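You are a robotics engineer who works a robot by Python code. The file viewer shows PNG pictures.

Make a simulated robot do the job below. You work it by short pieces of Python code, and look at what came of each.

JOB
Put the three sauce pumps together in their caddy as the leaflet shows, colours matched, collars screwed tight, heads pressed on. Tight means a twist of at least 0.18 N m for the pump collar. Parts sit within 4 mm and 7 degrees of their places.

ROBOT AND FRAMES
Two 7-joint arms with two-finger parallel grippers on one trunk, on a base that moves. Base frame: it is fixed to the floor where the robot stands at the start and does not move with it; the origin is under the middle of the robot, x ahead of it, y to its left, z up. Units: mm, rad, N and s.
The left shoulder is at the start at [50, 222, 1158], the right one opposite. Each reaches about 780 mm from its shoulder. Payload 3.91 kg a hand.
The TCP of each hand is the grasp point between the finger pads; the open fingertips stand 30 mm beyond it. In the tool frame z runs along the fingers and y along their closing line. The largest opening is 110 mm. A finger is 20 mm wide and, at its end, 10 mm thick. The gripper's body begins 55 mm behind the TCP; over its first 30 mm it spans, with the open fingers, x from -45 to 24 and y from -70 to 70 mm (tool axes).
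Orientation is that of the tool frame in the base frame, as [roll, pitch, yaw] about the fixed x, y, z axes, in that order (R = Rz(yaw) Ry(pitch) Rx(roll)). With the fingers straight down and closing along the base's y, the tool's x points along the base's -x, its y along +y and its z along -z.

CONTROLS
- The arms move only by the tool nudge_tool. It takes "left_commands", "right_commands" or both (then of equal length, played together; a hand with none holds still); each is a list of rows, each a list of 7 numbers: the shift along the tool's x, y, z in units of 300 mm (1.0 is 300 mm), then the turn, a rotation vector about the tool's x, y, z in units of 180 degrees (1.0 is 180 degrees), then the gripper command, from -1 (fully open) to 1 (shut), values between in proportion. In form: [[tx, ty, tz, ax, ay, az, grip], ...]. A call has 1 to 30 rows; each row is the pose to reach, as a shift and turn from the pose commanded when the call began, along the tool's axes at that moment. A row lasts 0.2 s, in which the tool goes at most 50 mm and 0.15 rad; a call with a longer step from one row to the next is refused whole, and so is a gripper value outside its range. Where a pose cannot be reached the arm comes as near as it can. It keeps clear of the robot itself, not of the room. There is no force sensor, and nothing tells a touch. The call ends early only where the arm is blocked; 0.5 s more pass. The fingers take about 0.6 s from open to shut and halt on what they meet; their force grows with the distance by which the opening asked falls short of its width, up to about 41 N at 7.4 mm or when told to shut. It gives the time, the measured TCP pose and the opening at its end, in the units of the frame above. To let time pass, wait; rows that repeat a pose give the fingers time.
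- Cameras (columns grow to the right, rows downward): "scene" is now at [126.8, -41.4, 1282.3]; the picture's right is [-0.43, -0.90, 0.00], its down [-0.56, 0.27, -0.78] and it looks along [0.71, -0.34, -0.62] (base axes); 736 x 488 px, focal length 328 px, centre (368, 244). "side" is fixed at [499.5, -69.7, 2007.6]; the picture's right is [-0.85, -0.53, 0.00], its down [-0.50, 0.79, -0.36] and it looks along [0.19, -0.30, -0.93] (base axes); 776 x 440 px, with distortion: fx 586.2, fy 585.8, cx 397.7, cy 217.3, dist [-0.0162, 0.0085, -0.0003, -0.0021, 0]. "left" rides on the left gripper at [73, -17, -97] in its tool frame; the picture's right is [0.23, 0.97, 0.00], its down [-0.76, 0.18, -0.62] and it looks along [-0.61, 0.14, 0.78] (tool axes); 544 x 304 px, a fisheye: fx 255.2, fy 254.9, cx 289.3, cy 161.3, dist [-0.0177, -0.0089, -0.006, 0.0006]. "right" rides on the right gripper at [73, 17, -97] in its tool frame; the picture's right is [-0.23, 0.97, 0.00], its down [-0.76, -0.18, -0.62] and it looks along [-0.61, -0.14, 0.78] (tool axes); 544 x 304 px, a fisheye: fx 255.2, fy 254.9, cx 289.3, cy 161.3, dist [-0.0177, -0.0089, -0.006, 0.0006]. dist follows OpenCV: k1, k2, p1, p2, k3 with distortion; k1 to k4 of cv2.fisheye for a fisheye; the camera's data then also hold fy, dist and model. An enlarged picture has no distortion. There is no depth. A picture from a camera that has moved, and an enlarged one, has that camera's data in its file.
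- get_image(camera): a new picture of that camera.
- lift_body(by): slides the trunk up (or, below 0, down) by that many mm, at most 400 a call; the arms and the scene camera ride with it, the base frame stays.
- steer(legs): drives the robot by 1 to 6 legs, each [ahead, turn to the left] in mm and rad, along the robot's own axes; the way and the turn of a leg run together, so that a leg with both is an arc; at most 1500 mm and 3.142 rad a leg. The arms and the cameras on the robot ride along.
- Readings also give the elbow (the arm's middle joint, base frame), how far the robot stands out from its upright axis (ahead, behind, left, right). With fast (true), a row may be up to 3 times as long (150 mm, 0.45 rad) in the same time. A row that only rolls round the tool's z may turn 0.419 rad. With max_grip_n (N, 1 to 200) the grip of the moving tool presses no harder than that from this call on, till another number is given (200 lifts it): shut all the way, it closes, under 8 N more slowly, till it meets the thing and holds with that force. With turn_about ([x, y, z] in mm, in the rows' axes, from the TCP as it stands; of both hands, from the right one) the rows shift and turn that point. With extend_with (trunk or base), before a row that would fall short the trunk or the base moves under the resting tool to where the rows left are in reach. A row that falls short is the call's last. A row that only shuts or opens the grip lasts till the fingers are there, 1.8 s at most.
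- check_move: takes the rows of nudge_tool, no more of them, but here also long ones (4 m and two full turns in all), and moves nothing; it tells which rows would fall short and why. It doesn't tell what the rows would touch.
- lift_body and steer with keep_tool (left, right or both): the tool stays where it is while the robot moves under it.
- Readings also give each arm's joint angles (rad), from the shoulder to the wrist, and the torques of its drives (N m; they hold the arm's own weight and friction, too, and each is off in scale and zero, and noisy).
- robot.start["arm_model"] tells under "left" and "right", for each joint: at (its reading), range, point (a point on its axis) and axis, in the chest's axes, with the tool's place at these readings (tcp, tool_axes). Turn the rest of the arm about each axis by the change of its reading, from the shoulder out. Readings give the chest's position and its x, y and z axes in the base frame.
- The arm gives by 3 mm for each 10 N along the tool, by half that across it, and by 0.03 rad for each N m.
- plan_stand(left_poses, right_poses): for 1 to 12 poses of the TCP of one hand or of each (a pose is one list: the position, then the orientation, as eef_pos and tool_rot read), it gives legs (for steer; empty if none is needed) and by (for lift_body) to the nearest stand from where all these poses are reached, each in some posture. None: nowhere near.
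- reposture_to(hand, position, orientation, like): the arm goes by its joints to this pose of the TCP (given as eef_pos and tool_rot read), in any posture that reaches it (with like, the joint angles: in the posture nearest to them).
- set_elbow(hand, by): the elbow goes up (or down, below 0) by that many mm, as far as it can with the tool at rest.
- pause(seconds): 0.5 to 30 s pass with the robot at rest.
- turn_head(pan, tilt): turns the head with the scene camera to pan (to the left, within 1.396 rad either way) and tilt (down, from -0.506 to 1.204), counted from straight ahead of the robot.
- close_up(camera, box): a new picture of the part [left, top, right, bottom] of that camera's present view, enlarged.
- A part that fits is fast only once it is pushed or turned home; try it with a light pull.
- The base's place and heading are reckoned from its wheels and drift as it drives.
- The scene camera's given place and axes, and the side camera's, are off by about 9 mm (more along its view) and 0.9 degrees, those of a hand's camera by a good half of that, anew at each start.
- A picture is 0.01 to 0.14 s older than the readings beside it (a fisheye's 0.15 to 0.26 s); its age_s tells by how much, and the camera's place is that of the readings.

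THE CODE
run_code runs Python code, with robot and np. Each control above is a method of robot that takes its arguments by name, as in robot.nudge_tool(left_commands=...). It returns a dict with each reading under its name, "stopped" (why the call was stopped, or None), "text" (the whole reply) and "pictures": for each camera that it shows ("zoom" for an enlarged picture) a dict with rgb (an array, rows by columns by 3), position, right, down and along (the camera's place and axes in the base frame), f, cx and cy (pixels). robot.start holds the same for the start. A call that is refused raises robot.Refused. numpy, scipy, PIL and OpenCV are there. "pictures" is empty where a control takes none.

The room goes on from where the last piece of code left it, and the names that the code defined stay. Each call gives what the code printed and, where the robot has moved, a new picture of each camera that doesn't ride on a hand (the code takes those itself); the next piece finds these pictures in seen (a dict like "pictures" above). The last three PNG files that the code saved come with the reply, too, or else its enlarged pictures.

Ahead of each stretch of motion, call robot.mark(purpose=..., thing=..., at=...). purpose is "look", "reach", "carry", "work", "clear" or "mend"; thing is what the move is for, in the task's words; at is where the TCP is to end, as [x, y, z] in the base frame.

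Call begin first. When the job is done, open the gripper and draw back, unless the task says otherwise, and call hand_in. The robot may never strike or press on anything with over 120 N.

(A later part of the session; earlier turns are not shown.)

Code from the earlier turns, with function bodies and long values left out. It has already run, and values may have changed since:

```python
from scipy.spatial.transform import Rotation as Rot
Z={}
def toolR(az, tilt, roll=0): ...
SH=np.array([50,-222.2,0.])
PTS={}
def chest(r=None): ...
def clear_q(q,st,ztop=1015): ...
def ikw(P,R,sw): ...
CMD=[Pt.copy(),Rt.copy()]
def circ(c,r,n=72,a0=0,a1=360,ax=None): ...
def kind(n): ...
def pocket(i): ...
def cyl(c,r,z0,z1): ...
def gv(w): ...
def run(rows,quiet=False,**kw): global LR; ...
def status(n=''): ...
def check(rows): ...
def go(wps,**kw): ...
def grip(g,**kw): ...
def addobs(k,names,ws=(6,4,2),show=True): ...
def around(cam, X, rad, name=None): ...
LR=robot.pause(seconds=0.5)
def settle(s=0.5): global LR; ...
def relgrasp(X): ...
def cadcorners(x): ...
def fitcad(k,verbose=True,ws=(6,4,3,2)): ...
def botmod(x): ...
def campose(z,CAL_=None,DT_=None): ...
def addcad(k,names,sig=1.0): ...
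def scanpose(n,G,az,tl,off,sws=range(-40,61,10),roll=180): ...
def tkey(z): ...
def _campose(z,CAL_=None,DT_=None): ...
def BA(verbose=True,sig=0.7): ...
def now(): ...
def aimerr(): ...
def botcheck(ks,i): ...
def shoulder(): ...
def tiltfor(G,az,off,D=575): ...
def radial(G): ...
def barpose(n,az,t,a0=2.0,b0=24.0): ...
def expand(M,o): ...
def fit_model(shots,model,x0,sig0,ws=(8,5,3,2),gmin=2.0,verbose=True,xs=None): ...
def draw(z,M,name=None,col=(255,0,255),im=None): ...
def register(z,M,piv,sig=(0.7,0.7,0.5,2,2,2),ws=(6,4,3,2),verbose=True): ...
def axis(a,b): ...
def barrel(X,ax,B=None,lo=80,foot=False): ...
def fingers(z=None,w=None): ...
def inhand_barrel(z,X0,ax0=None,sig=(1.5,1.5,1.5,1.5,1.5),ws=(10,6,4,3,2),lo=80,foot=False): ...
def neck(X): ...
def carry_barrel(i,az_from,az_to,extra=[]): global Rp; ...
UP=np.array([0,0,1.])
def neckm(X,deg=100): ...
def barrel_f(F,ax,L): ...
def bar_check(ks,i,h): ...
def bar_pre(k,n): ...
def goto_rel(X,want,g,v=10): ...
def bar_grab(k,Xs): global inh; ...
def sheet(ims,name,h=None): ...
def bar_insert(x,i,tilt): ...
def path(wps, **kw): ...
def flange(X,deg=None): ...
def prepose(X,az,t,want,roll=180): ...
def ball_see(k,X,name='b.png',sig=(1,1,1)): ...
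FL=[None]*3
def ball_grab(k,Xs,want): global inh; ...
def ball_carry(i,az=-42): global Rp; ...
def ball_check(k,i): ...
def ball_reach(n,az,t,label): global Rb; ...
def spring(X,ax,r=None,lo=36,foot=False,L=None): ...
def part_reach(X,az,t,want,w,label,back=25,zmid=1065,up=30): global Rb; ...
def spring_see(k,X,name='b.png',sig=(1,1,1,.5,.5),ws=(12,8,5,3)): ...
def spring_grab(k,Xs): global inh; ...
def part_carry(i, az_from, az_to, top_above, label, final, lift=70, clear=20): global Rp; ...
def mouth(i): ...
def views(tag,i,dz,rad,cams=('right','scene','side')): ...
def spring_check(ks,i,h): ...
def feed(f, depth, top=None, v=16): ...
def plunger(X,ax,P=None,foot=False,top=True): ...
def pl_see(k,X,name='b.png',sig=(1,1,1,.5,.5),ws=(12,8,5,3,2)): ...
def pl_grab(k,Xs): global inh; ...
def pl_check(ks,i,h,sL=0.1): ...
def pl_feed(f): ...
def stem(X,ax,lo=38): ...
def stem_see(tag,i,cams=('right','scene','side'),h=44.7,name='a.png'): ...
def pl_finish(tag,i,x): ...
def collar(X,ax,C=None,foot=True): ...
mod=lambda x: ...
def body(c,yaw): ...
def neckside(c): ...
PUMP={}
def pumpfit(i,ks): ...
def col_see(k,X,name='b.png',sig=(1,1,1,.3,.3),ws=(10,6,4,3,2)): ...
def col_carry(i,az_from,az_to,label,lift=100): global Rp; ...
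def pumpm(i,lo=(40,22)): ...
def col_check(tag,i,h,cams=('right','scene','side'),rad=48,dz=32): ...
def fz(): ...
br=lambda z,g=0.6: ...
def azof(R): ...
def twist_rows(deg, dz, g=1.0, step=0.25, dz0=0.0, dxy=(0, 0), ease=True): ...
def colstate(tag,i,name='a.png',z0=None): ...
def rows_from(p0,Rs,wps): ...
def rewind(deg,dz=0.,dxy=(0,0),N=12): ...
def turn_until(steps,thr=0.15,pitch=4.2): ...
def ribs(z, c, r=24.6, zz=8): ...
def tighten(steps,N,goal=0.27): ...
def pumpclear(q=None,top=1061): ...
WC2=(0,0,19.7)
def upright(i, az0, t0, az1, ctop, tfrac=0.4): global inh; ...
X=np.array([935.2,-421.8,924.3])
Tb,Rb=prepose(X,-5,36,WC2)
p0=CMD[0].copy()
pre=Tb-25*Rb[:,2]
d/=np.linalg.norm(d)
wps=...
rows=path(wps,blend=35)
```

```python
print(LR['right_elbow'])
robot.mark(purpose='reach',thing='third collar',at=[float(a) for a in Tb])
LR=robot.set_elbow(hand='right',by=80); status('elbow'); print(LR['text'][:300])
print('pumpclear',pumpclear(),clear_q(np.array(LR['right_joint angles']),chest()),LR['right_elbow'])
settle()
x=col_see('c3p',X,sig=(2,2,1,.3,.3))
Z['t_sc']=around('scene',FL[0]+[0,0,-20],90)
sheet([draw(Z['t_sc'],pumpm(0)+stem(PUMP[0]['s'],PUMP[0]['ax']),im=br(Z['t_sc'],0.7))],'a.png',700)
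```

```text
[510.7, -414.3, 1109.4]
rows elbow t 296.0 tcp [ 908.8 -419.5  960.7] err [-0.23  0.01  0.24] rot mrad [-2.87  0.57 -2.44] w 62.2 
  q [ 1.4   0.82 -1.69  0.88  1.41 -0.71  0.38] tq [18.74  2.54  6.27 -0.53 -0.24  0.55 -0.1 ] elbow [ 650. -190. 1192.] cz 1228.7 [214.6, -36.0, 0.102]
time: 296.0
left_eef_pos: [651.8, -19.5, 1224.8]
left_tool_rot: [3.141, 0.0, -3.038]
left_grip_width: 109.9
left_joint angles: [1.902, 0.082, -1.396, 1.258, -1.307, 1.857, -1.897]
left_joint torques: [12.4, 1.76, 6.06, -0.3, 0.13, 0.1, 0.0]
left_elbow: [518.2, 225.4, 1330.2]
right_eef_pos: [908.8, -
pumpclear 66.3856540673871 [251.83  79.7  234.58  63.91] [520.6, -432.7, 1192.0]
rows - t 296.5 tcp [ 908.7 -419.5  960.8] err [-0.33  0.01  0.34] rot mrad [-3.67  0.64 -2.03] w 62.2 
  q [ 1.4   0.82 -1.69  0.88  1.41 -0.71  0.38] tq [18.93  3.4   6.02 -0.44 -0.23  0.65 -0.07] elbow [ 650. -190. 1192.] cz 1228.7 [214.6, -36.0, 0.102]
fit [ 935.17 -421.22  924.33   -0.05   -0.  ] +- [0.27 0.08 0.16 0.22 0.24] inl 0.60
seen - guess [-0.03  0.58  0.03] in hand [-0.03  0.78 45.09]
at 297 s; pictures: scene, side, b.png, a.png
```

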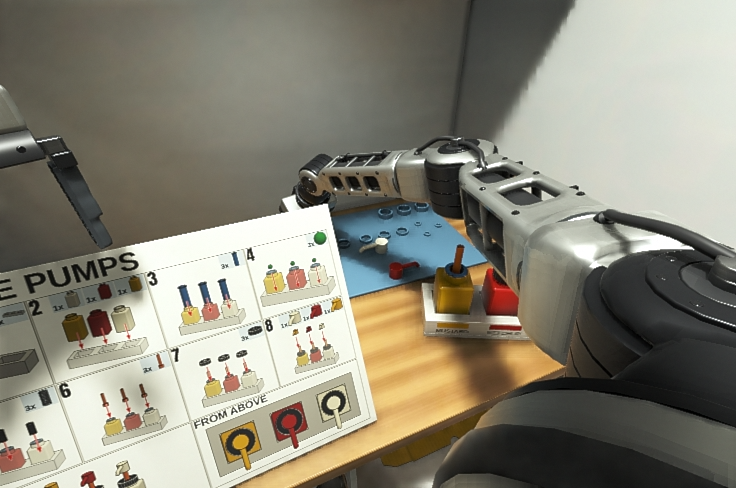

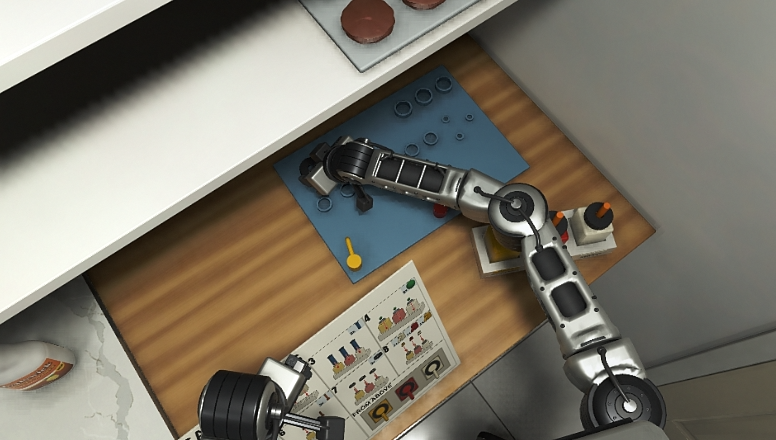

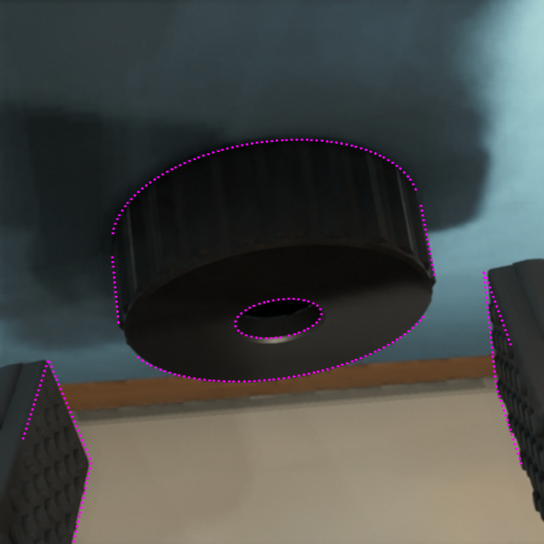

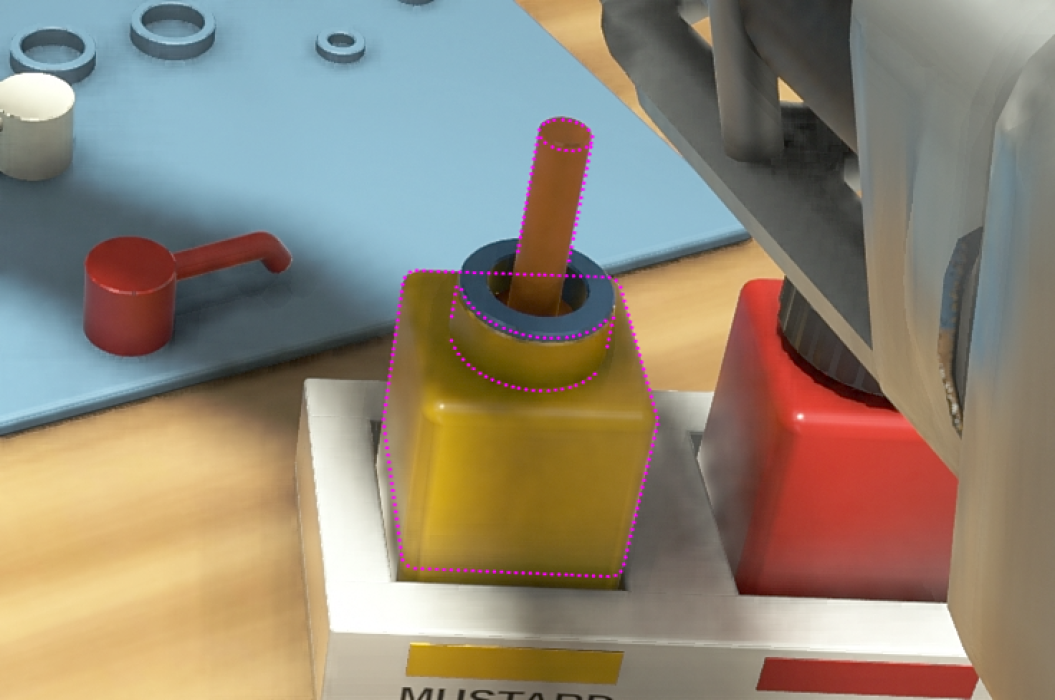

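```python
robot.mark(purpose='reach',thing='third collar',at=[float(a) for a in Tb])
goto_rel(x[:3],WC2,gv(62))
print('pumpclear',pumpclear(), LR['right_elbow'])
grip(1.0,max_grip_n=20)
settle()
x=col_see('c3g',x[:3])
p,R=now(); print(p,LR['right_grip_width'])
for az in (20,25,30):
    scanpose('k',PUMP[0]['s']+[0,0,7.5],az,36,19.4,sws=range(-20,41,20))
for az in (165,170,175):
    scanpose('v',np.r_[PUMP[0]['b'],1027.5],az,0,17.8,sws=range(0,21,20))
```

```text
pumpclear 61.41717611141004 [535.3, -407.4, 1173.5]
rows 1 t 299.1 tcp [ 922.8 -419.9  939.8] err [-1.17  0.24 -0.14] rot mrad [-2.87  0.57 -1.44] w 47.9 
  q [ 1.34  0.71 -1.64  0.67  1.49 -0.68  0.23] tq [20.23  3.62  4.74 -0.33 -0.12  0.69 -0.07] elbow [ 653. -161. 1174.] cz 1228.7 [214.6, -36.0, 0.102]
rows - t 299.6 tcp [ 922.8 -419.9  939.8] err [-1.17  0.24 -0.14] rot mrad [-2.87  0.57 -1.44] w 47.7 
  q [ 1.34  0.71 -1.64  0.67  1.49 -0.68  0.23] tq [20.21  3.62  4.7  -0.37 -0.12  0.7  -0.06] elbow [ 653. -161. 1174.] cz 1228.7 [214.6, -36.0, 0.102]
fit [ 934.08 -420.7   924.07    0.01    0.  ] +- [0.25 0.08 0.13 0.2  0.23] inl 0.45
seen - guess [-1.09  0.52 -0.26] in hand [ 0.09  0.25 19.37]
[ 922.8 -419.9  939.8] 47.7
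k 20 36 -20 [ 2.    2.34 -1.7   2.24  1.66 -1.31 -0.34] m 0.23 [ 54. 174. 247.  63.] D 291
k 20 36 0 [ 1.55  2.32 -1.53  2.24  1.83 -0.99 -0.4 ] m 0.24 [ 45. 174. 247. 150.] D 291
k 20 36 20 [ 1.11  2.36 -1.37  2.24  2.08 -0.7  -0.55] m 0.20 [ 58. 174. 247. 186.] D 291
k 20 36 40 [ 0.7   2.44 -1.26  2.24  2.56 -0.46 -0.95] m 0.13 [ 91. 174. 247. 198.] D 291
k 25 36 -20 [ 2.01  2.32 -1.7   2.2   1.71 -1.33 -0.45] m 0.25 [ 53. 179. 242.  64.] D 302
k 25 36 0 [ 1.55  2.31 -1.53  2.2   1.89 -1.02 -0.52] m 0.26 [ 44. 179. 242. 150.] D 302
k 25 36 20 [ 1.11  2.34 -1.37  2.2   2.16 -0.74 -0.7 ] m 0.22 [ 56. 179. 242. 186.] D 302
k 25 36 40 [ 0.7   2.42 -1.26  2.2   2.63 -0.52 -1.1 ] m 0.14 [ 89. 179. 242. 198.] D 302
k 30 36 -20 [ 2.01  2.3  -1.71  2.15  1.76 -1.36 -0.55] m 0.27 [ 52. 184. 236.  65.] D 313
k 30 36 0 [ 1.55  2.28 -1.53  2.15  1.95 -1.06 -0.64] m 0.28 [ 43. 184. 236. 150.] D 313
k 30 36 20 [ 1.1   2.32 -1.37  2.15  2.23 -0.79 -0.84] m 0.24 [ 55. 184. 236. 186.] D 313
k 30 36 40 [ 0.69  2.4  -1.25  2.15  2.69 -0.59 -1.22] m 0.17 [ 88. 184. 236. 197.] D 313
v 165 0 0 [ 1.54  1.87 -1.52  2.1   1.59 -1.58 -2.55] m 0.42 [ 46. 118. 200. 149.] D 327
v 165 0 20 [ 0.71  1.98 -0.93  2.1   1.76 -1.28 -2.58] m 0.42 [ 61. 118. 200. 184.] D 327
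v 170 0 0 [ 1.54  1.87 -1.52  2.1   1.59 -1.58 -2.64] m 0.36 [ 46. 120. 200. 149.] D 327
v 170 0 20 [ 0.71  1.98 -0.93  2.1   1.76 -1.28 -2.67] m 0.33 [ 61. 120. 200. 184.] D 327
v 175 0 0 [ 1.54  1.87 -1.52  2.1   1.59 -1.58 -2.73] m 0.28 [ 46. 122. 200. 149.] D 327
v 175 0 20 [ 0.71  1.98 -0.93  2.1   1.76 -1.28 -2.76] m 0.24 [ 61. 122. 200. 184.] D 327
at 300 s; pictures: scene, side, b.png
```

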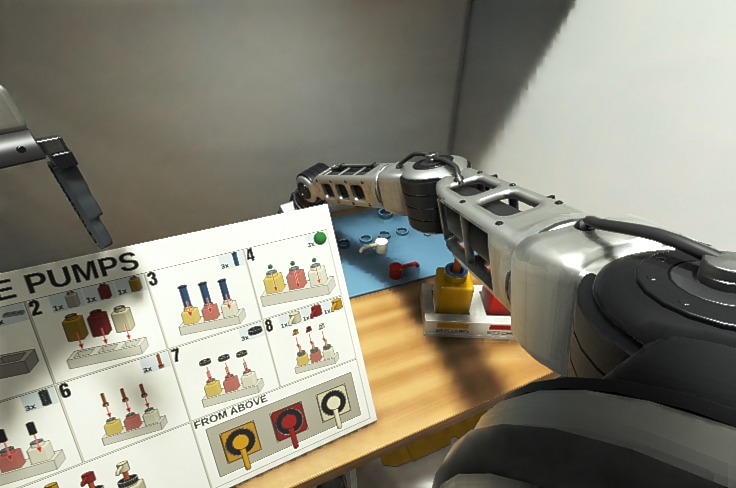

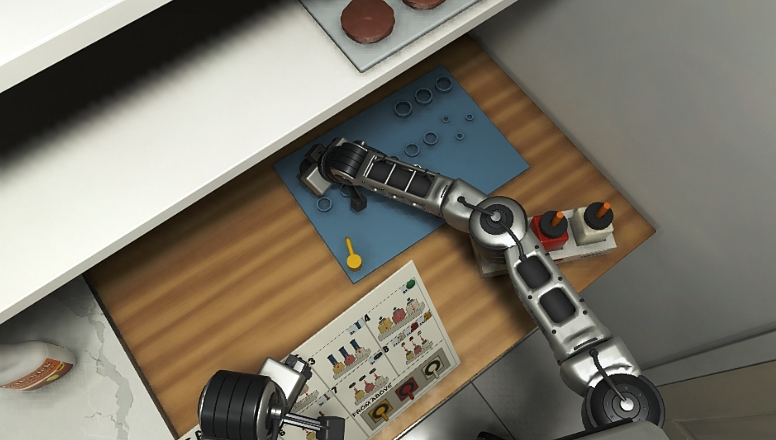

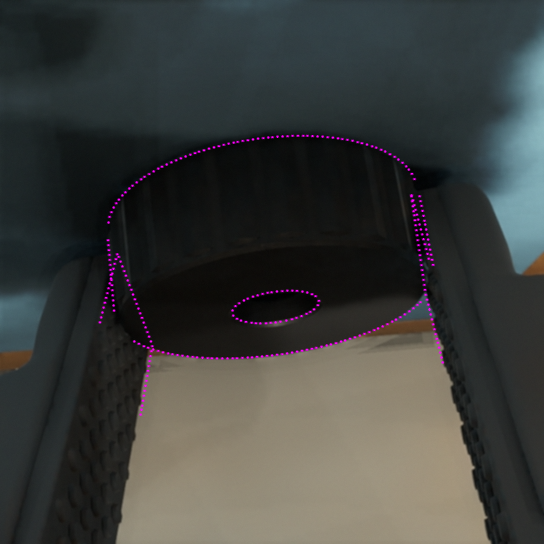

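```python
inh=np.array([0.0,0.1,19.4])
col_carry(0,-5,25,'third collar')
x=col_check('c3h',0,7.5)
```

```text
rows 18 t 303.7 tcp [ 515.5 -478.4 1084.1] err [-1.1   0.16  0.84] rot mrad [-0.04 -2.97 -2.68] w 47.7 
  q [ 1.76  2.3  -1.6   2.19  1.81 -1.17 -0.47] tq [-2.23 -2.28  6.79  0.33  0.26  0.72 -0.07] elbow [ 320. -412. 1193.] cz 1226.6 [214.6, -36.0, 0.102]
rows - t 304.2 tcp [ 515.6 -478.5 1084.1] err [-1.    0.06  0.84] rot mrad [-0.04 -2.97 -2.68] w 47.7 
  q [ 1.76  2.3  -1.6   2.19  1.81 -1.17 -0.47] tq [-1.59 -2.37  7.12  0.65  0.32  0.66 -0.06] elbow [ 320. -412. 1193.] cz 1226.6 [214.6, -36.0, 0.102]
right registered [ 0.25 -1.55 -0.25 -0.24 -0.08 -0.01]
scene registered [-0.28 -0.01 -0.11 -0.05 -0.   -0.04]
side registered [-0.05 -0.32  0.1  -0.11  0.02  0.  ]
fit [ 527.51 -474.67 1067.32   -0.65   -0.17] +- [0.1  0.08 0.08 0.31 0.33] inl 0.39
collar top - stem top [ 0.62 -1.01  7.26] by hand [-0.69 -1.52  8.12] lean [-0.65 -0.17] collar - neck [ 0.47 -0.7 ] z 1067.3212973312675
at 304 s; pictures: scene, side, a.png
```

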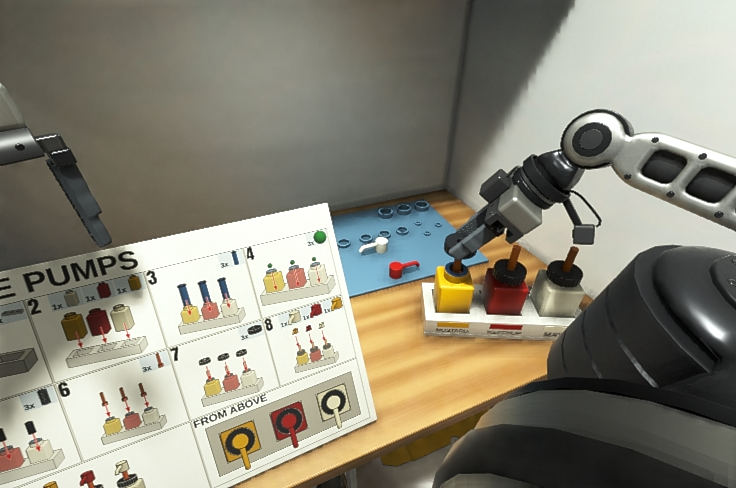

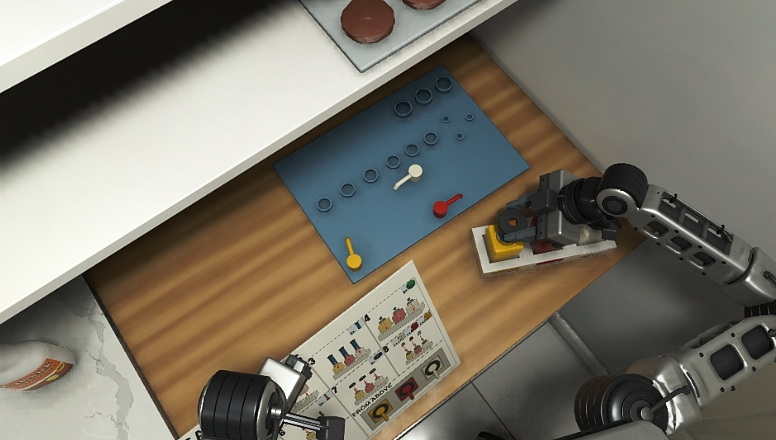

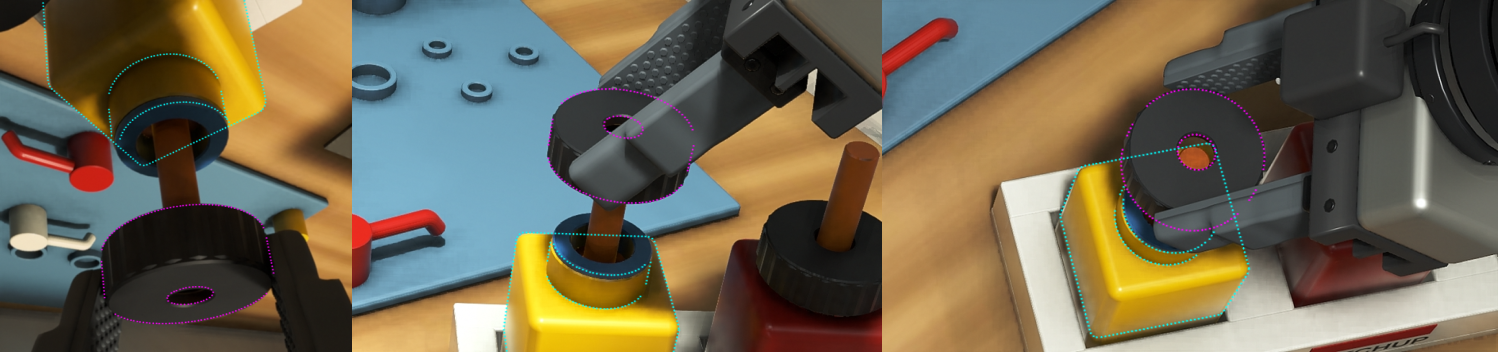

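```python
P=PUMP[0]
z=around('side',P['s']+[0,0,4],28); z['corr']=Z['sic3h']['corr']; z['piv']=Z['sic3h']['piv']; Z['c3h_sd']=z
xs=fit_model([Z['ric3h'],Z['scc3h'],z],lambda x:collar(x[:3],axis(x[3],x[4])),x,[1.5,1.5,1,.7,.7],ws=(6,4,3,2))
print(xs[:3]-P['s'])
im=draw(z,collar(xs[:3],axis(xs[3],xs[4])),im=br(z,0.7)); im=draw(z,[('curve',circ(P['s'],UP,6.0))] if False else stem(P['s'],P['ax']),im=im,col=(0,255,255))
z2=around('right',P['s']+[0,0,-15],30); z2['corr']=Z['ric3h']['corr']; z2['piv']=Z['ric3h']['piv']
im2=draw(z2,collar(xs[:3],axis(xs[3],xs[4])),im=br(z2,0.6)); im2=draw(z2,stem(P['s'],P['ax']),im=im2,col=(0,255,255))
sheet([im,im2],'a.png',700)
```

```text
fit [ 527.48 -474.71 1067.33   -0.82   -0.28] +- [0.08 0.07 0.07 0.3  0.33] inl 0.41
[ 0.58 -1.05  7.26]
at 304 s; pictures: a.png
```

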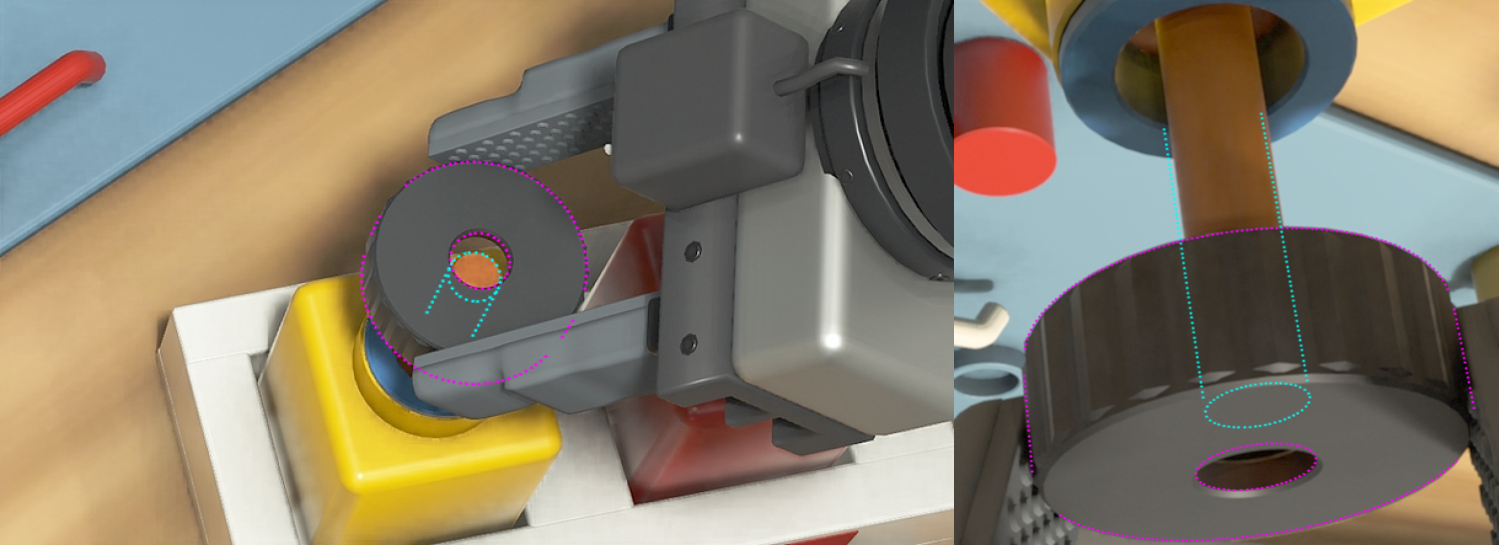

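```python
x=xs
d=np.r_[PUMP[0]['b']-x[:2],1027.4-x[2]]; c=np.r_[PUMP[0]['s'][:2]-x[:2],0]
p0=CMD[0].copy()
robot.mark(purpose='carry',thing='third collar',at=[float(a) for a in p0+d])
go([(p0+c+[0,0,-1],CMD[1],1.0,3),(p0+c+[0,0,-11],CMD[1],1.0,5)],blend=1,amax=4,quiet=True)
settle()
x2=col_check('c3m',0,-3,cams=('right','scene','side'))
```

```text
rows - t 305.7 tcp [ 515.7 -479.  1072.9] err [-0.31 -1.49  0.64] rot mrad [-0.04 -2.97 -2.68] w 47.7 
  q [ 1.76  2.31 -1.64  2.2   1.79 -1.13 -0.49] tq [-1.6  -1.39  7.04  0.81  0.33  0.64 -0.07] elbow [ 318. -412. 1191.] cz 1226.6 [214.6, -36.0, 0.102]
right registered [-1.97 -0.22 -0.31  0.05 -0.07 -0.03]
scene registered [-0.25 -0.06 -0.18 -0.08  0.06 -0.05]
side registered [-0.28 -0.44  0.05 -0.17  0.12 -0.01]
fit [ 524.58 -474.1  1056.92    0.16    0.06] +- [0.15 0.08 0.09 0.34 0.36] inl 0.30
collar top - stem top [-2.31 -0.44 -3.14] by hand [-2.81 -0.69 -3.13] lean [0.16 0.06] collar - neck [-2.46 -0.13] z 1056.9249320297124
at 306 s; pictures: scene, side, a.png
```

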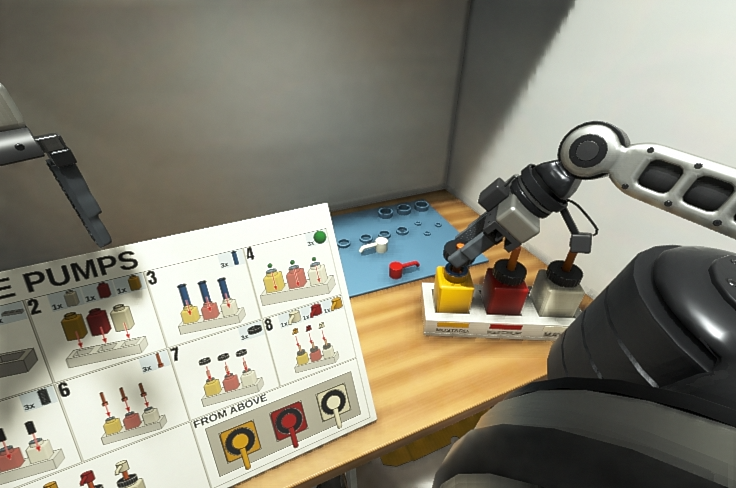

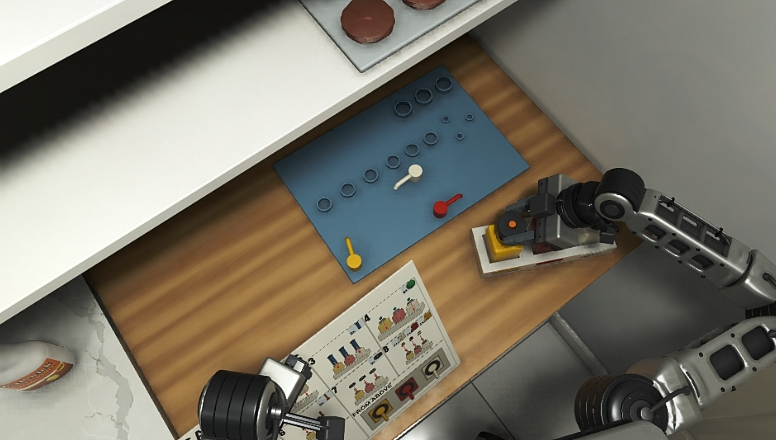

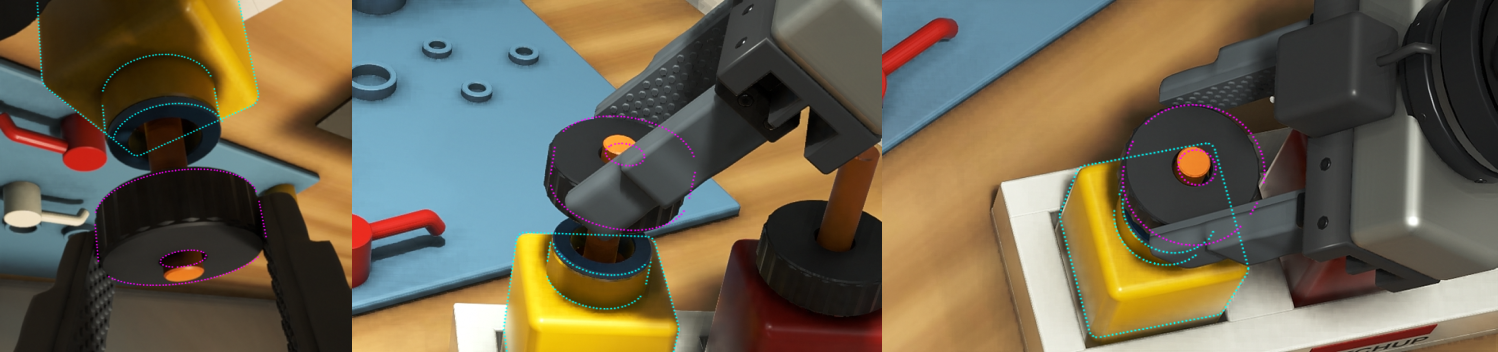

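```python
go([(p0+d+[0,0,8],CMD[1],1.0,12),(p0+d,CMD[1],1.0,4)],blend=3,amax=6)
settle()
x=colstate('m0',0,z0=1027.5)
Z['t_sd']=around('side',FL[0]+[0,0,10],50)
xs=fit_model([Z['scm0'],Z['t_sd']],lambda x:collar(x[:3],axis(x[3],x[4])),x,[1.5,1.5,1,.7,.7],ws=(6,4,3,2)); print(xs[:2]-PUMP[0]['b'],xs[2:])
draw(Z['t_sd'],collar(xs[:3],axis(xs[3],xs[4])),'b.png');
```

```text
rows 6 t 307.3 tcp [ 516.3 -478.9 1044.3] err [ 0.14 -1.08  0.97] rot mrad [-0.77 -3.32 -3.27] w 47.7 
  q [ 1.75  2.32 -1.75  2.19  1.74 -1.04 -0.52] tq [-2.17 -1.62  6.45  1.51  0.51  0.46 -0.09] elbow [ 315. -411. 1189.] cz 1226.6 [214.6, -36.0, 0.102]
rows - t 307.8 tcp [ 516.4 -478.9 1044.3] err [ 0.24 -1.08  0.97] rot mrad [-0.77 -3.32 -3.27] w 47.7 
  q [ 1.75  2.32 -1.75  2.2   1.74 -1.04 -0.52] tq [-1.81 -1.91  6.18  1.57  0.44  0.57 -0.06] elbow [ 315. -411. 1189.] cz 1226.6 [214.6, -36.0, 0.102]
collar z by scene 1027.30 by hand 1028.64 lean [-0.05  0.16] reg [ 0.02 -0.9   0.04 -0.02 -0.05 -1.67] az 24.9
fit [ 527.22 -474.   1027.09   -0.05    0.21] +- [0.12 0.22 0.26 0.5  0.54] inl 0.33
[ 0.18 -0.03] [1027.09   -0.05    0.21]
at 308 s; pictures: scene, side, a.png, b.png
```

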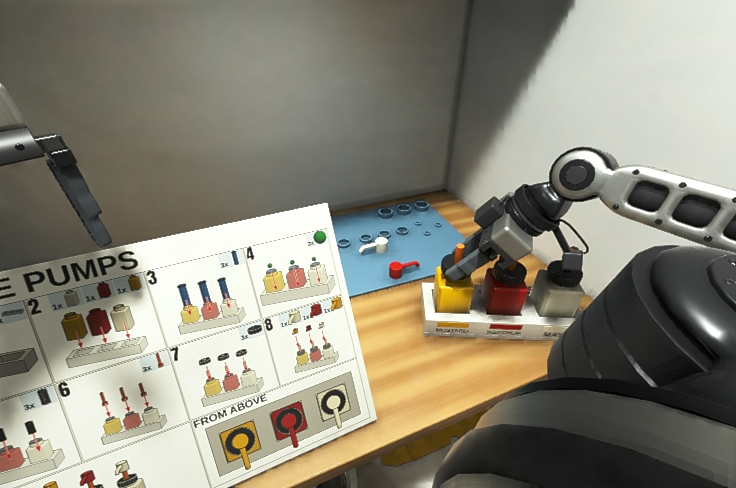

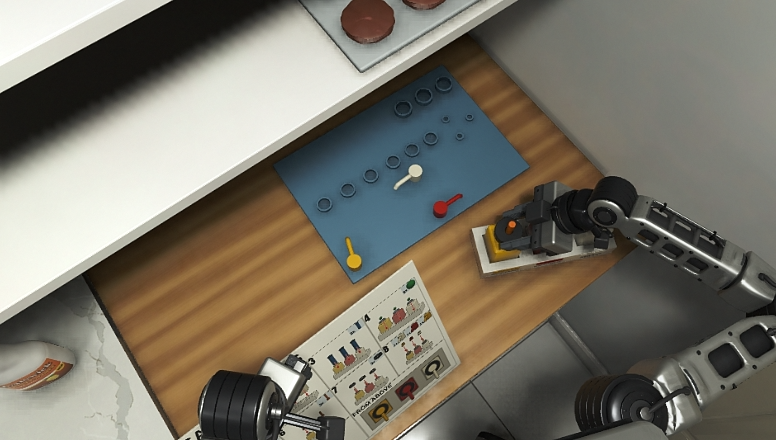

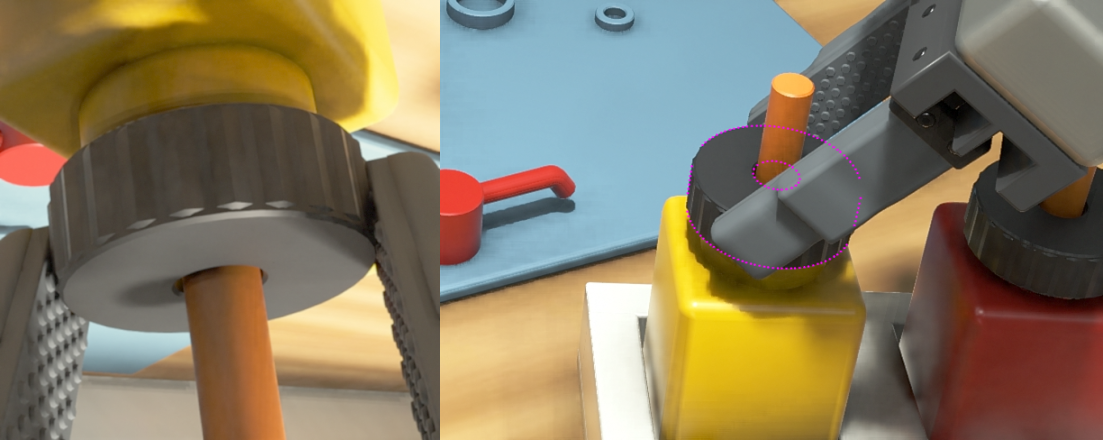

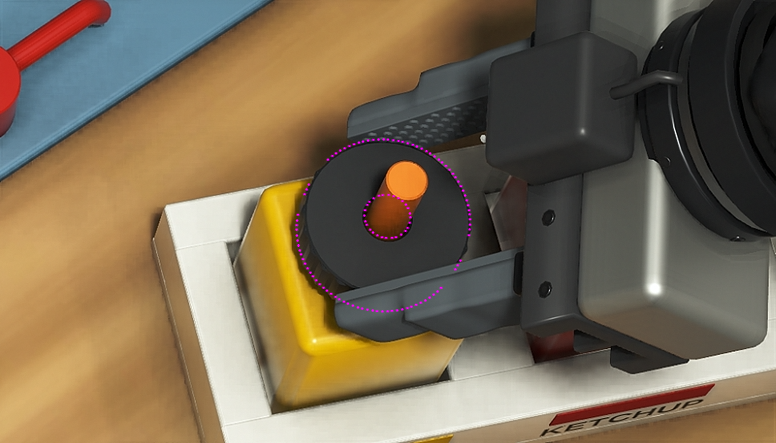

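```python
rows,inh1=upright(0,25,36,176,np.r_[PUMP[0]['b'],1026.8])
txt=check(rows); print(txt); assert 'every row' in txt
robot.mark(purpose='reach',thing='third collar',at=[float(a) for a in rows[-1][0]])
grip(gv(60),quiet=True)
run(rows); inh=inh1
settle()
x=col_see('c3v',np.r_[PUMP[0]['b'],1027.3])
p,R=now(); print(p,CMD[0])
```

```text
every row is in reach
rows 12 t 311.3 tcp [ 526.2 -474.4 1044.3] err [-0.54 -0.46 -0.3 ] rot mrad [-2.52  1.17  4.81] w 60.0 
  q [ 1.56  1.87 -1.53  2.1   1.58 -1.6  -2.75] tq [ 3.17  0.94  7.15 -0.01 -0.05  0.07 -0.05] elbow [ 447. -402. 1227.] cz 1226.2 [214.6, -36.0, 0.102]
rows - t 311.8 tcp [ 526.3 -474.5 1044.4] err [-0.44 -0.56 -0.2 ] rot mrad [-2.66 -0.82 -1.19] w 60.0 
  q [ 1.56  1.87 -1.53  2.1   1.59 -1.6  -2.74] tq [ 3.87  0.55  7.    0.13 -0.05  0.08 -0.04] elbow [ 447. -402. 1227.] cz 1226.2 [214.6, -36.0, 0.102]
fit [ 527.06 -473.05 1027.17   -0.05    0.02] +- [0.16 0.08 0.25 0.26 0.27] inl 0.43
seen - guess [ 0.02  0.91 -0.13] in hand [ 0.64 -1.54 17.23]
[ 526.3 -474.5 1044.4] [ 526.74 -473.94 1044.6 ]
at 312 s; pictures: scene, side, b.png
```

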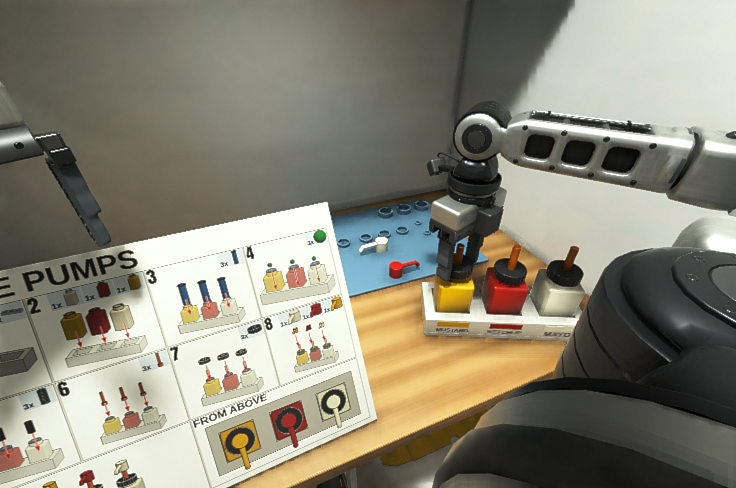

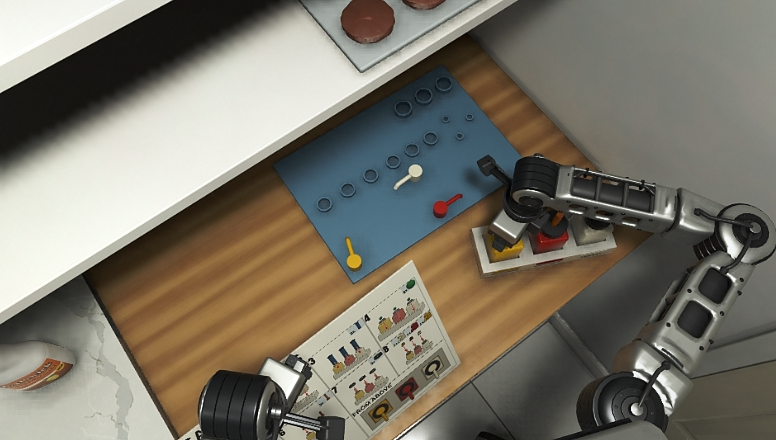

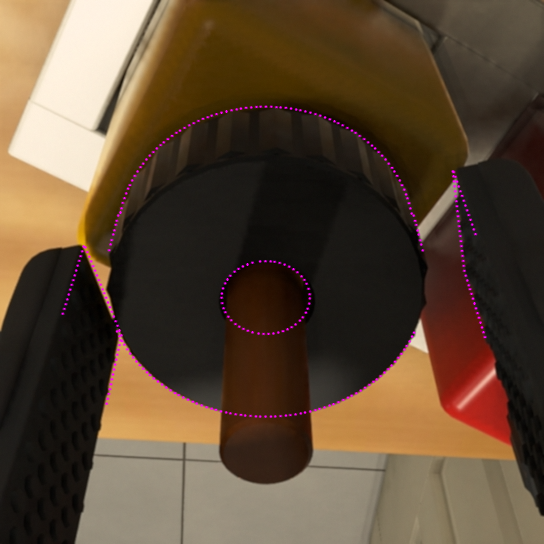

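```python
inh=np.array([0.5,0,17.3])
robot.mark(purpose='work',thing='mustard collar',at=[float(a) for a in CMD[0]+[0,0,-4.5]])
pp=CMD[0]+[0,1.1,0]
run([(pp,CMD[1],1.0),(pp,CMD[1],1.0),(pp,CMD[1],1.0),(pp,CMD[1],1.0),(pp,CMD[1],1.0)],max_grip_n=12)
if LR['right_grip_width']>50: grip(1.0)
run(twist_rows(316,-3.3,step=0.3,dz0=-1.2))
settle()
x=colstate('m1',0)
```

```text
rows 5 t 312.8 tcp [ 526.2 -473.2 1045. ] err [-0.54 -0.36  0.4 ] rot mrad [-2.66 -0.82 -1.19] w 48.2 
  q [ 1.56  1.87 -1.53  2.1   1.59 -1.6  -2.73] tq [ 3.28  0.83  6.96 -0.18  0.03  0.1  -0.1 ] elbow [ 447. -403. 1226.] cz 1226.2 [214.6, -36.0, 0.102]
rows 22 t 317.6 tcp [ 526.5 -474.  1042.3] err [-0.36 -0.8   2.2 ] rot mrad [ 0.83 -1.91  2.87] w 48.5 
  q [ 1.54  1.87 -1.52  2.1   1.59 -1.58  2.77] tq [ 1.89  3.2   6.14 -0.23 -0.29 -0.26 -0.03] elbow [ 444. -405. 1228.] cz 1225.8 [214.6, -36.0, 0.102]
rows - t 318.1 tcp [ 526.5 -474.1 1042.3] err [-0.36 -0.9   2.2 ] rot mrad [ 2.12 -3.44  2.87] w 48.5 
  q [ 1.54  1.87 -1.52  2.1   1.59 -1.58  2.77] tq [ 2.48  3.05  5.84 -0.29 -0.35 -0.32 -0.07] elbow [ 444. -405. 1228.] cz 1225.8 [214.6, -36.0, 0.102]
collar z by scene 1024.04 by hand 1025.00 lean [ 0.   -0.01] reg [-0.24  0.3  -0.04 -0.01  0.01  2.18] az -139.8
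at 318 s; pictures: scene, side, a.png
```

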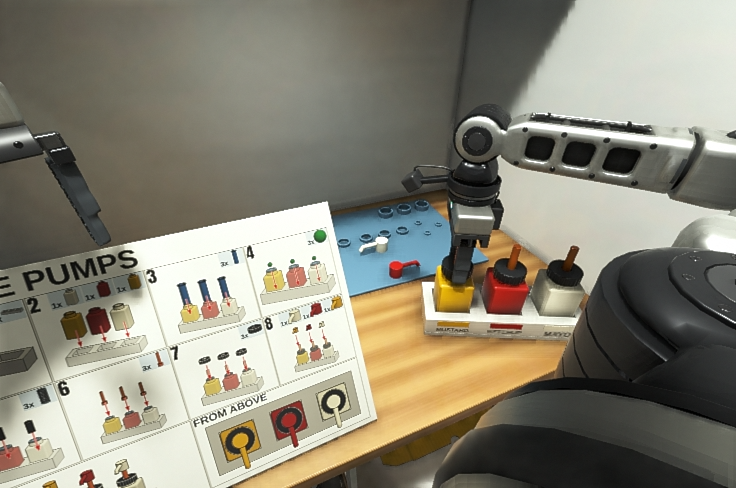

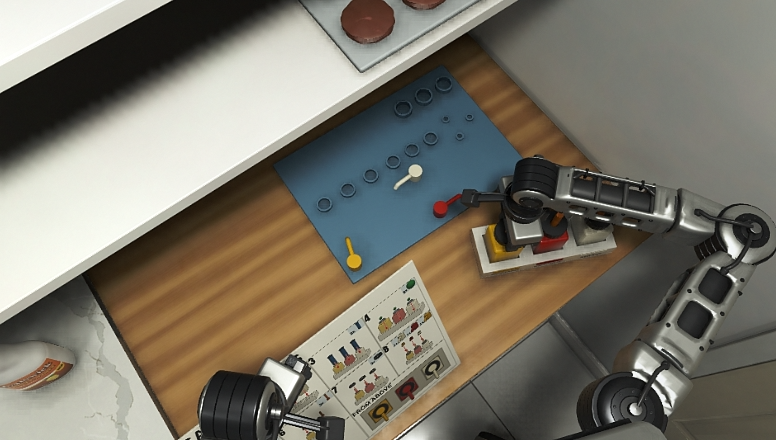

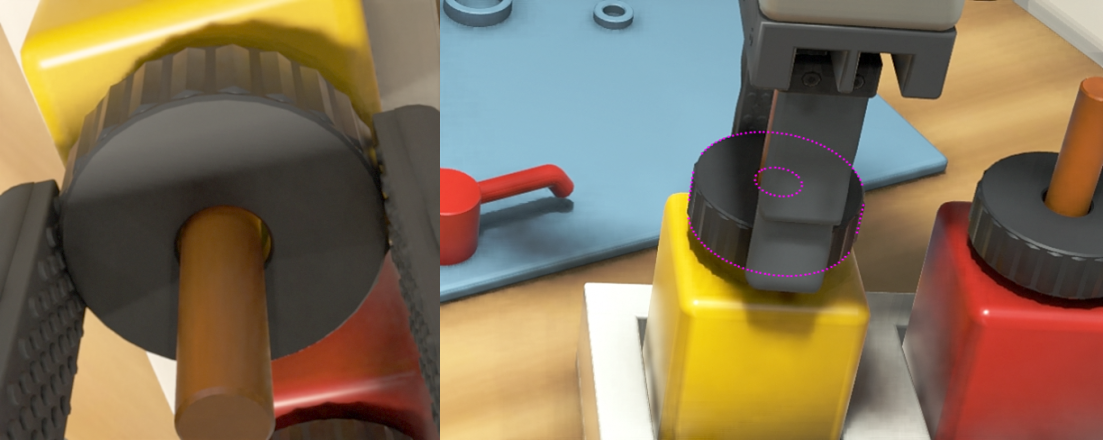

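```python
robot.mark(purpose='work',thing='mustard collar',at=[float(a) for a in CMD[0]+[0,0,-2]])
rewind(316,dz=1.3,dxy=(0.0,0.0),N=8)
run(twist_rows(316,-3.1,step=0.3,dz0=-0.3))
settle()
x=colstate('m2',0)
```

```text
rows 1 t 324.0 tcp [ 526.5 -472.2 1042.2] err [-0.24  0.64  0.8 ] rot mrad [-1.73 -1.88  0.81] w 47.9 
  q [ 1.52  1.87 -1.51  2.1   1.59 -1.57 -2.74] tq [ 3.63  2.07  7.    0.16  0.02  0.12 -0.05] elbow [ 444. -406. 1231.] cz 1226.2 [214.6, -36.0, 0.102]
rows 22 t 328.8 tcp [ 526.9 -473.3 1038.7] err [ 0.04 -0.1   0.7 ] rot mrad [-4.56  1.4  -3.13] w 47.9 
  q [ 1.54  1.87 -1.54  2.1   1.58 -1.57  2.78] tq [ 3.22  1.77  6.77  0.46 -0.04  0.18 -0.08] elbow [ 446. -401. 1228.] cz 1226.1 [214.6, -36.0, 0.102]
rows - t 329.3 tcp [ 526.9 -473.3 1038.7] err [ 0.04 -0.1   0.7 ] rot mrad [-3.02  2.68 -1.13] w 47.9 
  q [ 1.54  1.87 -1.54  2.1   1.58 -1.57  2.78] tq [ 4.03  1.88  6.98  0.29  0.03  0.07 -0.11] elbow [ 446. -401. 1228.] cz 1226.2 [214.6, -36.0, 0.102]
collar z by scene 1019.94 by hand 1021.40 lean [-0.11  0.16] reg [-1.23 -0.15  0.06 -0.04  0.06 13.4 ] az -140.1
at 329 s; pictures: scene, side, a.png
```

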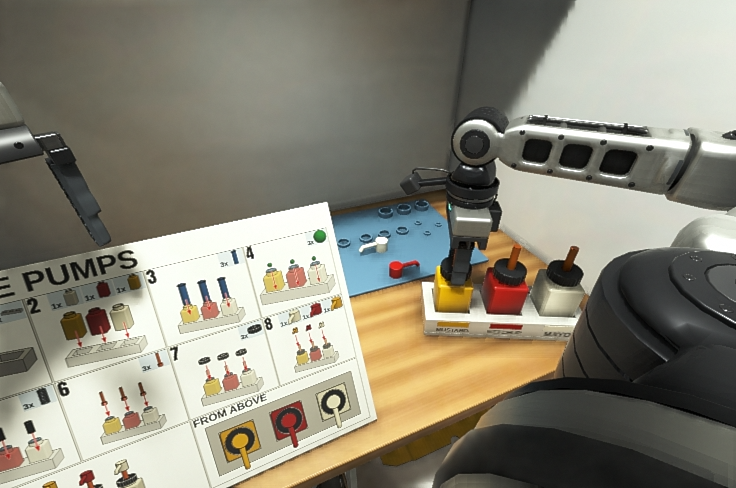

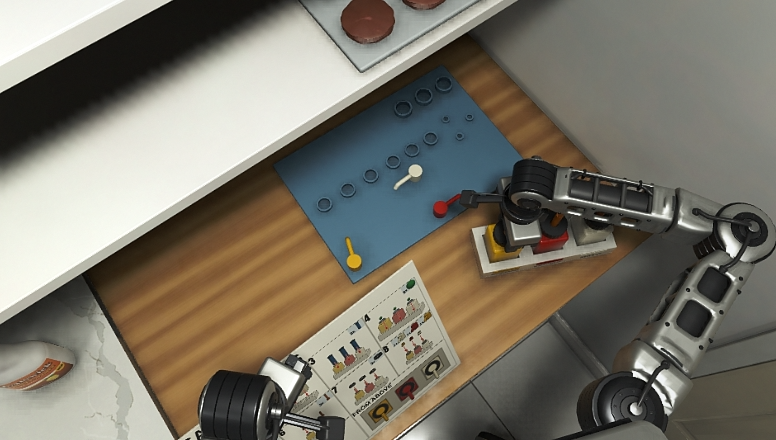

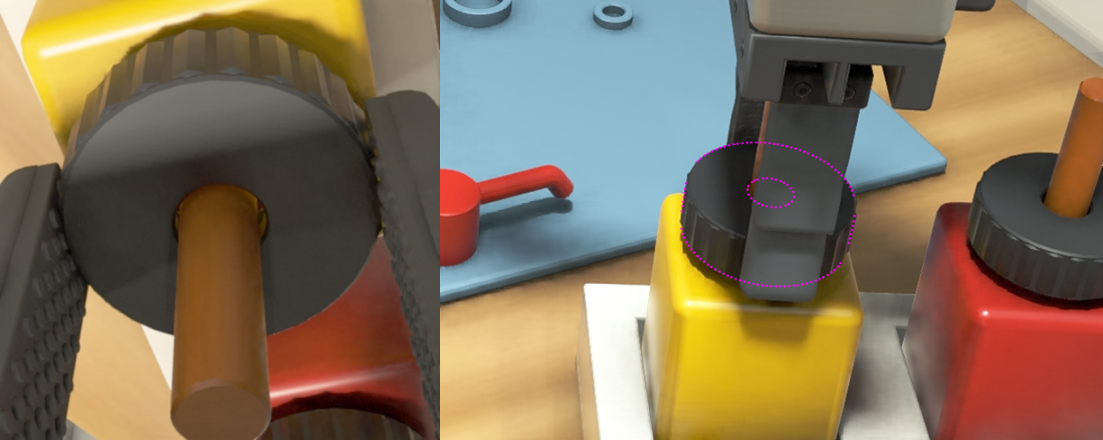

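```python
robot.mark(purpose='work',thing='mustard collar',at=[float(a) for a in CMD[0]+[0,0,-1]])
rewind(160,dz=0.2,dxy=(-0.4,0),N=8)
done=turn_until([80,16,16,16,16],thr=0.12,pitch=3.8)
settle()
x=colstate('m3',0)
```

```text
rows 1 t 333.3 tcp [ 528.9 -473.5 1038.2] err [ 1.59 -0.79  0.  ] rot mrad [-1.24  1.68 -2.47] w 47.8 
  q [ 1.55  1.86 -1.54  2.09  1.58 -1.57 -0.01] tq [ 3.35  0.91  6.98 -0.06  0.    0.   -0.07] elbow [ 447. -402. 1228.] cz 1226.2 [214.6, -36.0, 0.102]
turned 80 T7 0.02 J7 1.375 lag mrad -1.4 err [-0.39  0.31 -0.16] w 47.7
turned 96 T7 0.03 J7 1.655 lag mrad 0.9 err [ 0.24  0.36 -0.39] w 47.4
turned 112 T7 0.24 J7 1.934 lag mrad 4.1 err [-0.12 -0.32  1.78] w 48.7
rows - t 338.1 tcp [ 526.7 -473.7 1038.8] err [-0.12 -0.32  1.78] rot mrad [-1.09 -2.56  2.11] w 48.5 
  q [ 1.56  1.87 -1.56  2.1   1.57 -1.57  1.94] tq [ 3.07  2.93  6.48 -0.49 -0.24 -0.55  0.11] elbow [ 446. -406. 1226.] cz 1224.9 [214.6, -36.0, 0.102]
collar z by scene 1017.91 by hand 1021.50 lean [-0.11 -0.13] reg [-0.79  0.14  0.11 -0.01  0.04 14.96] az -91.9
at 338 s; pictures: scene, side, a.png
```

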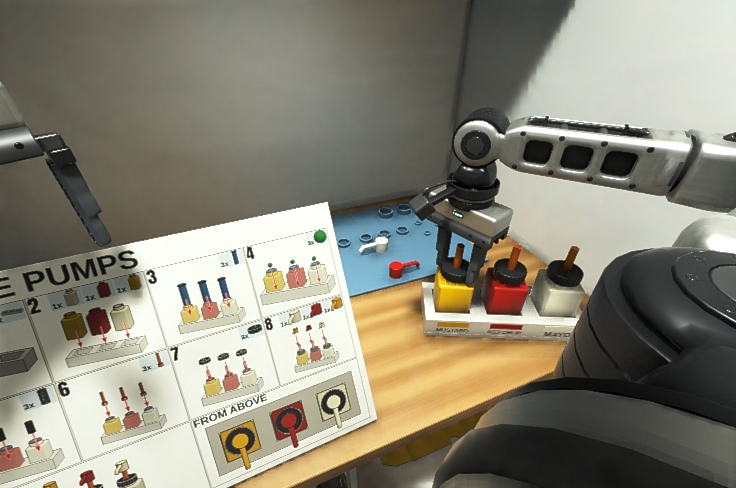

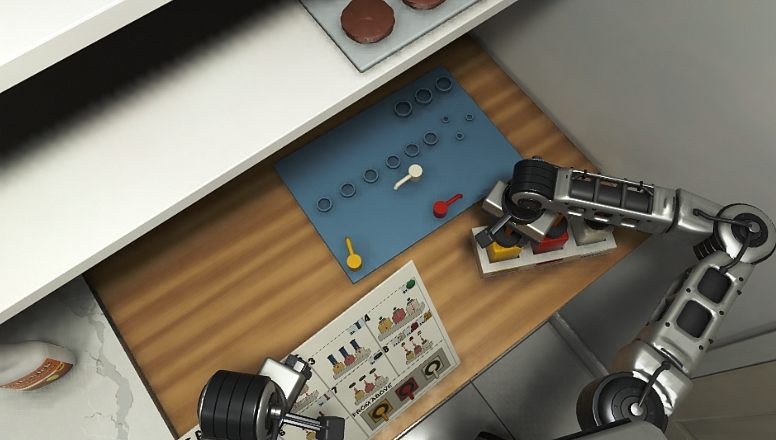

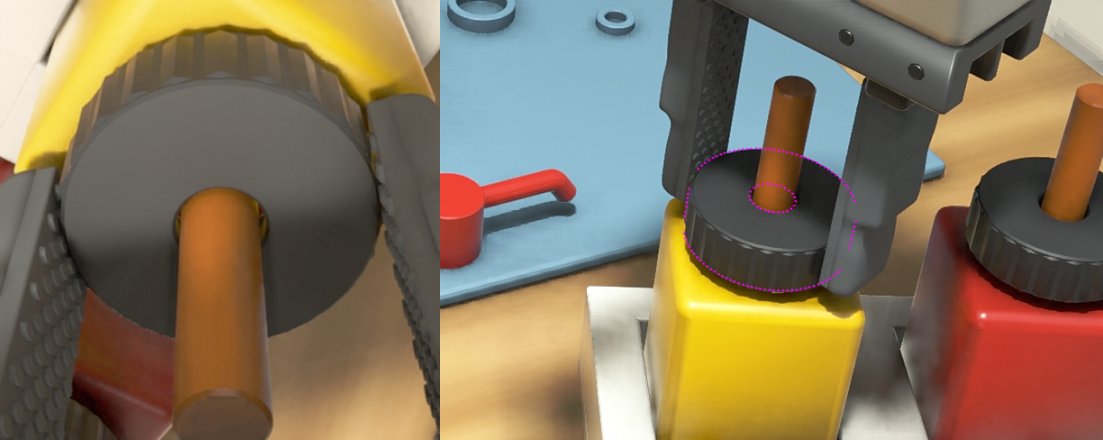

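```python
robot.mark(purpose='work',thing='mustard collar',at=[float(a) for a in CMD[0]])
ok=tighten([6,5,5],13,goal=0.27)
settle(); print(ok,LR['right_joint torques'])
x=colstate('m4',0)
Z['t_sc']=around('scene',FL[1]+[0,0,-40],150); Z['t_sd']=around('side',FL[1]+[0,0,-40],150)
c1=fitcad('t_sc'); c2=fitcad('t_sd')
```

```text
step 6 T7 0.28 J7 2.026 lag mrad 12.8 err [-0.57 -0.53  1.88] w 48.5
rows - t 339.3 tcp [ 526.2 -473.9 1039. ] err [-0.57 -0.53  1.98] rot mrad [-1.02 -7.52 10.83] w 48.3 
  q [ 1.55  1.87 -1.55  2.1   1.57 -1.57  2.03] tq [ 2.8   3.83  6.29 -0.13 -0.04 -0.64  0.2 ] elbow [ 447. -405. 1227.] cz 1224.9 [214.6, -36.0, 0.102]
True [2.8, 3.83, 6.29, -0.13, -0.04, -0.64, 0.2]
collar z by scene 1017.87 by hand 1021.70 lean [ 0.02 -0.08] reg [-0.56  0.19  0.07 -0.01  0.05 13.63] az -97.4
t_sc caddy shift [-0.32  0.23 -0.09 -0.37]
t_sd caddy shift [-0.17  0.38 -0.04 -0.12]
at 339 s; pictures: scene, side, a.png
```

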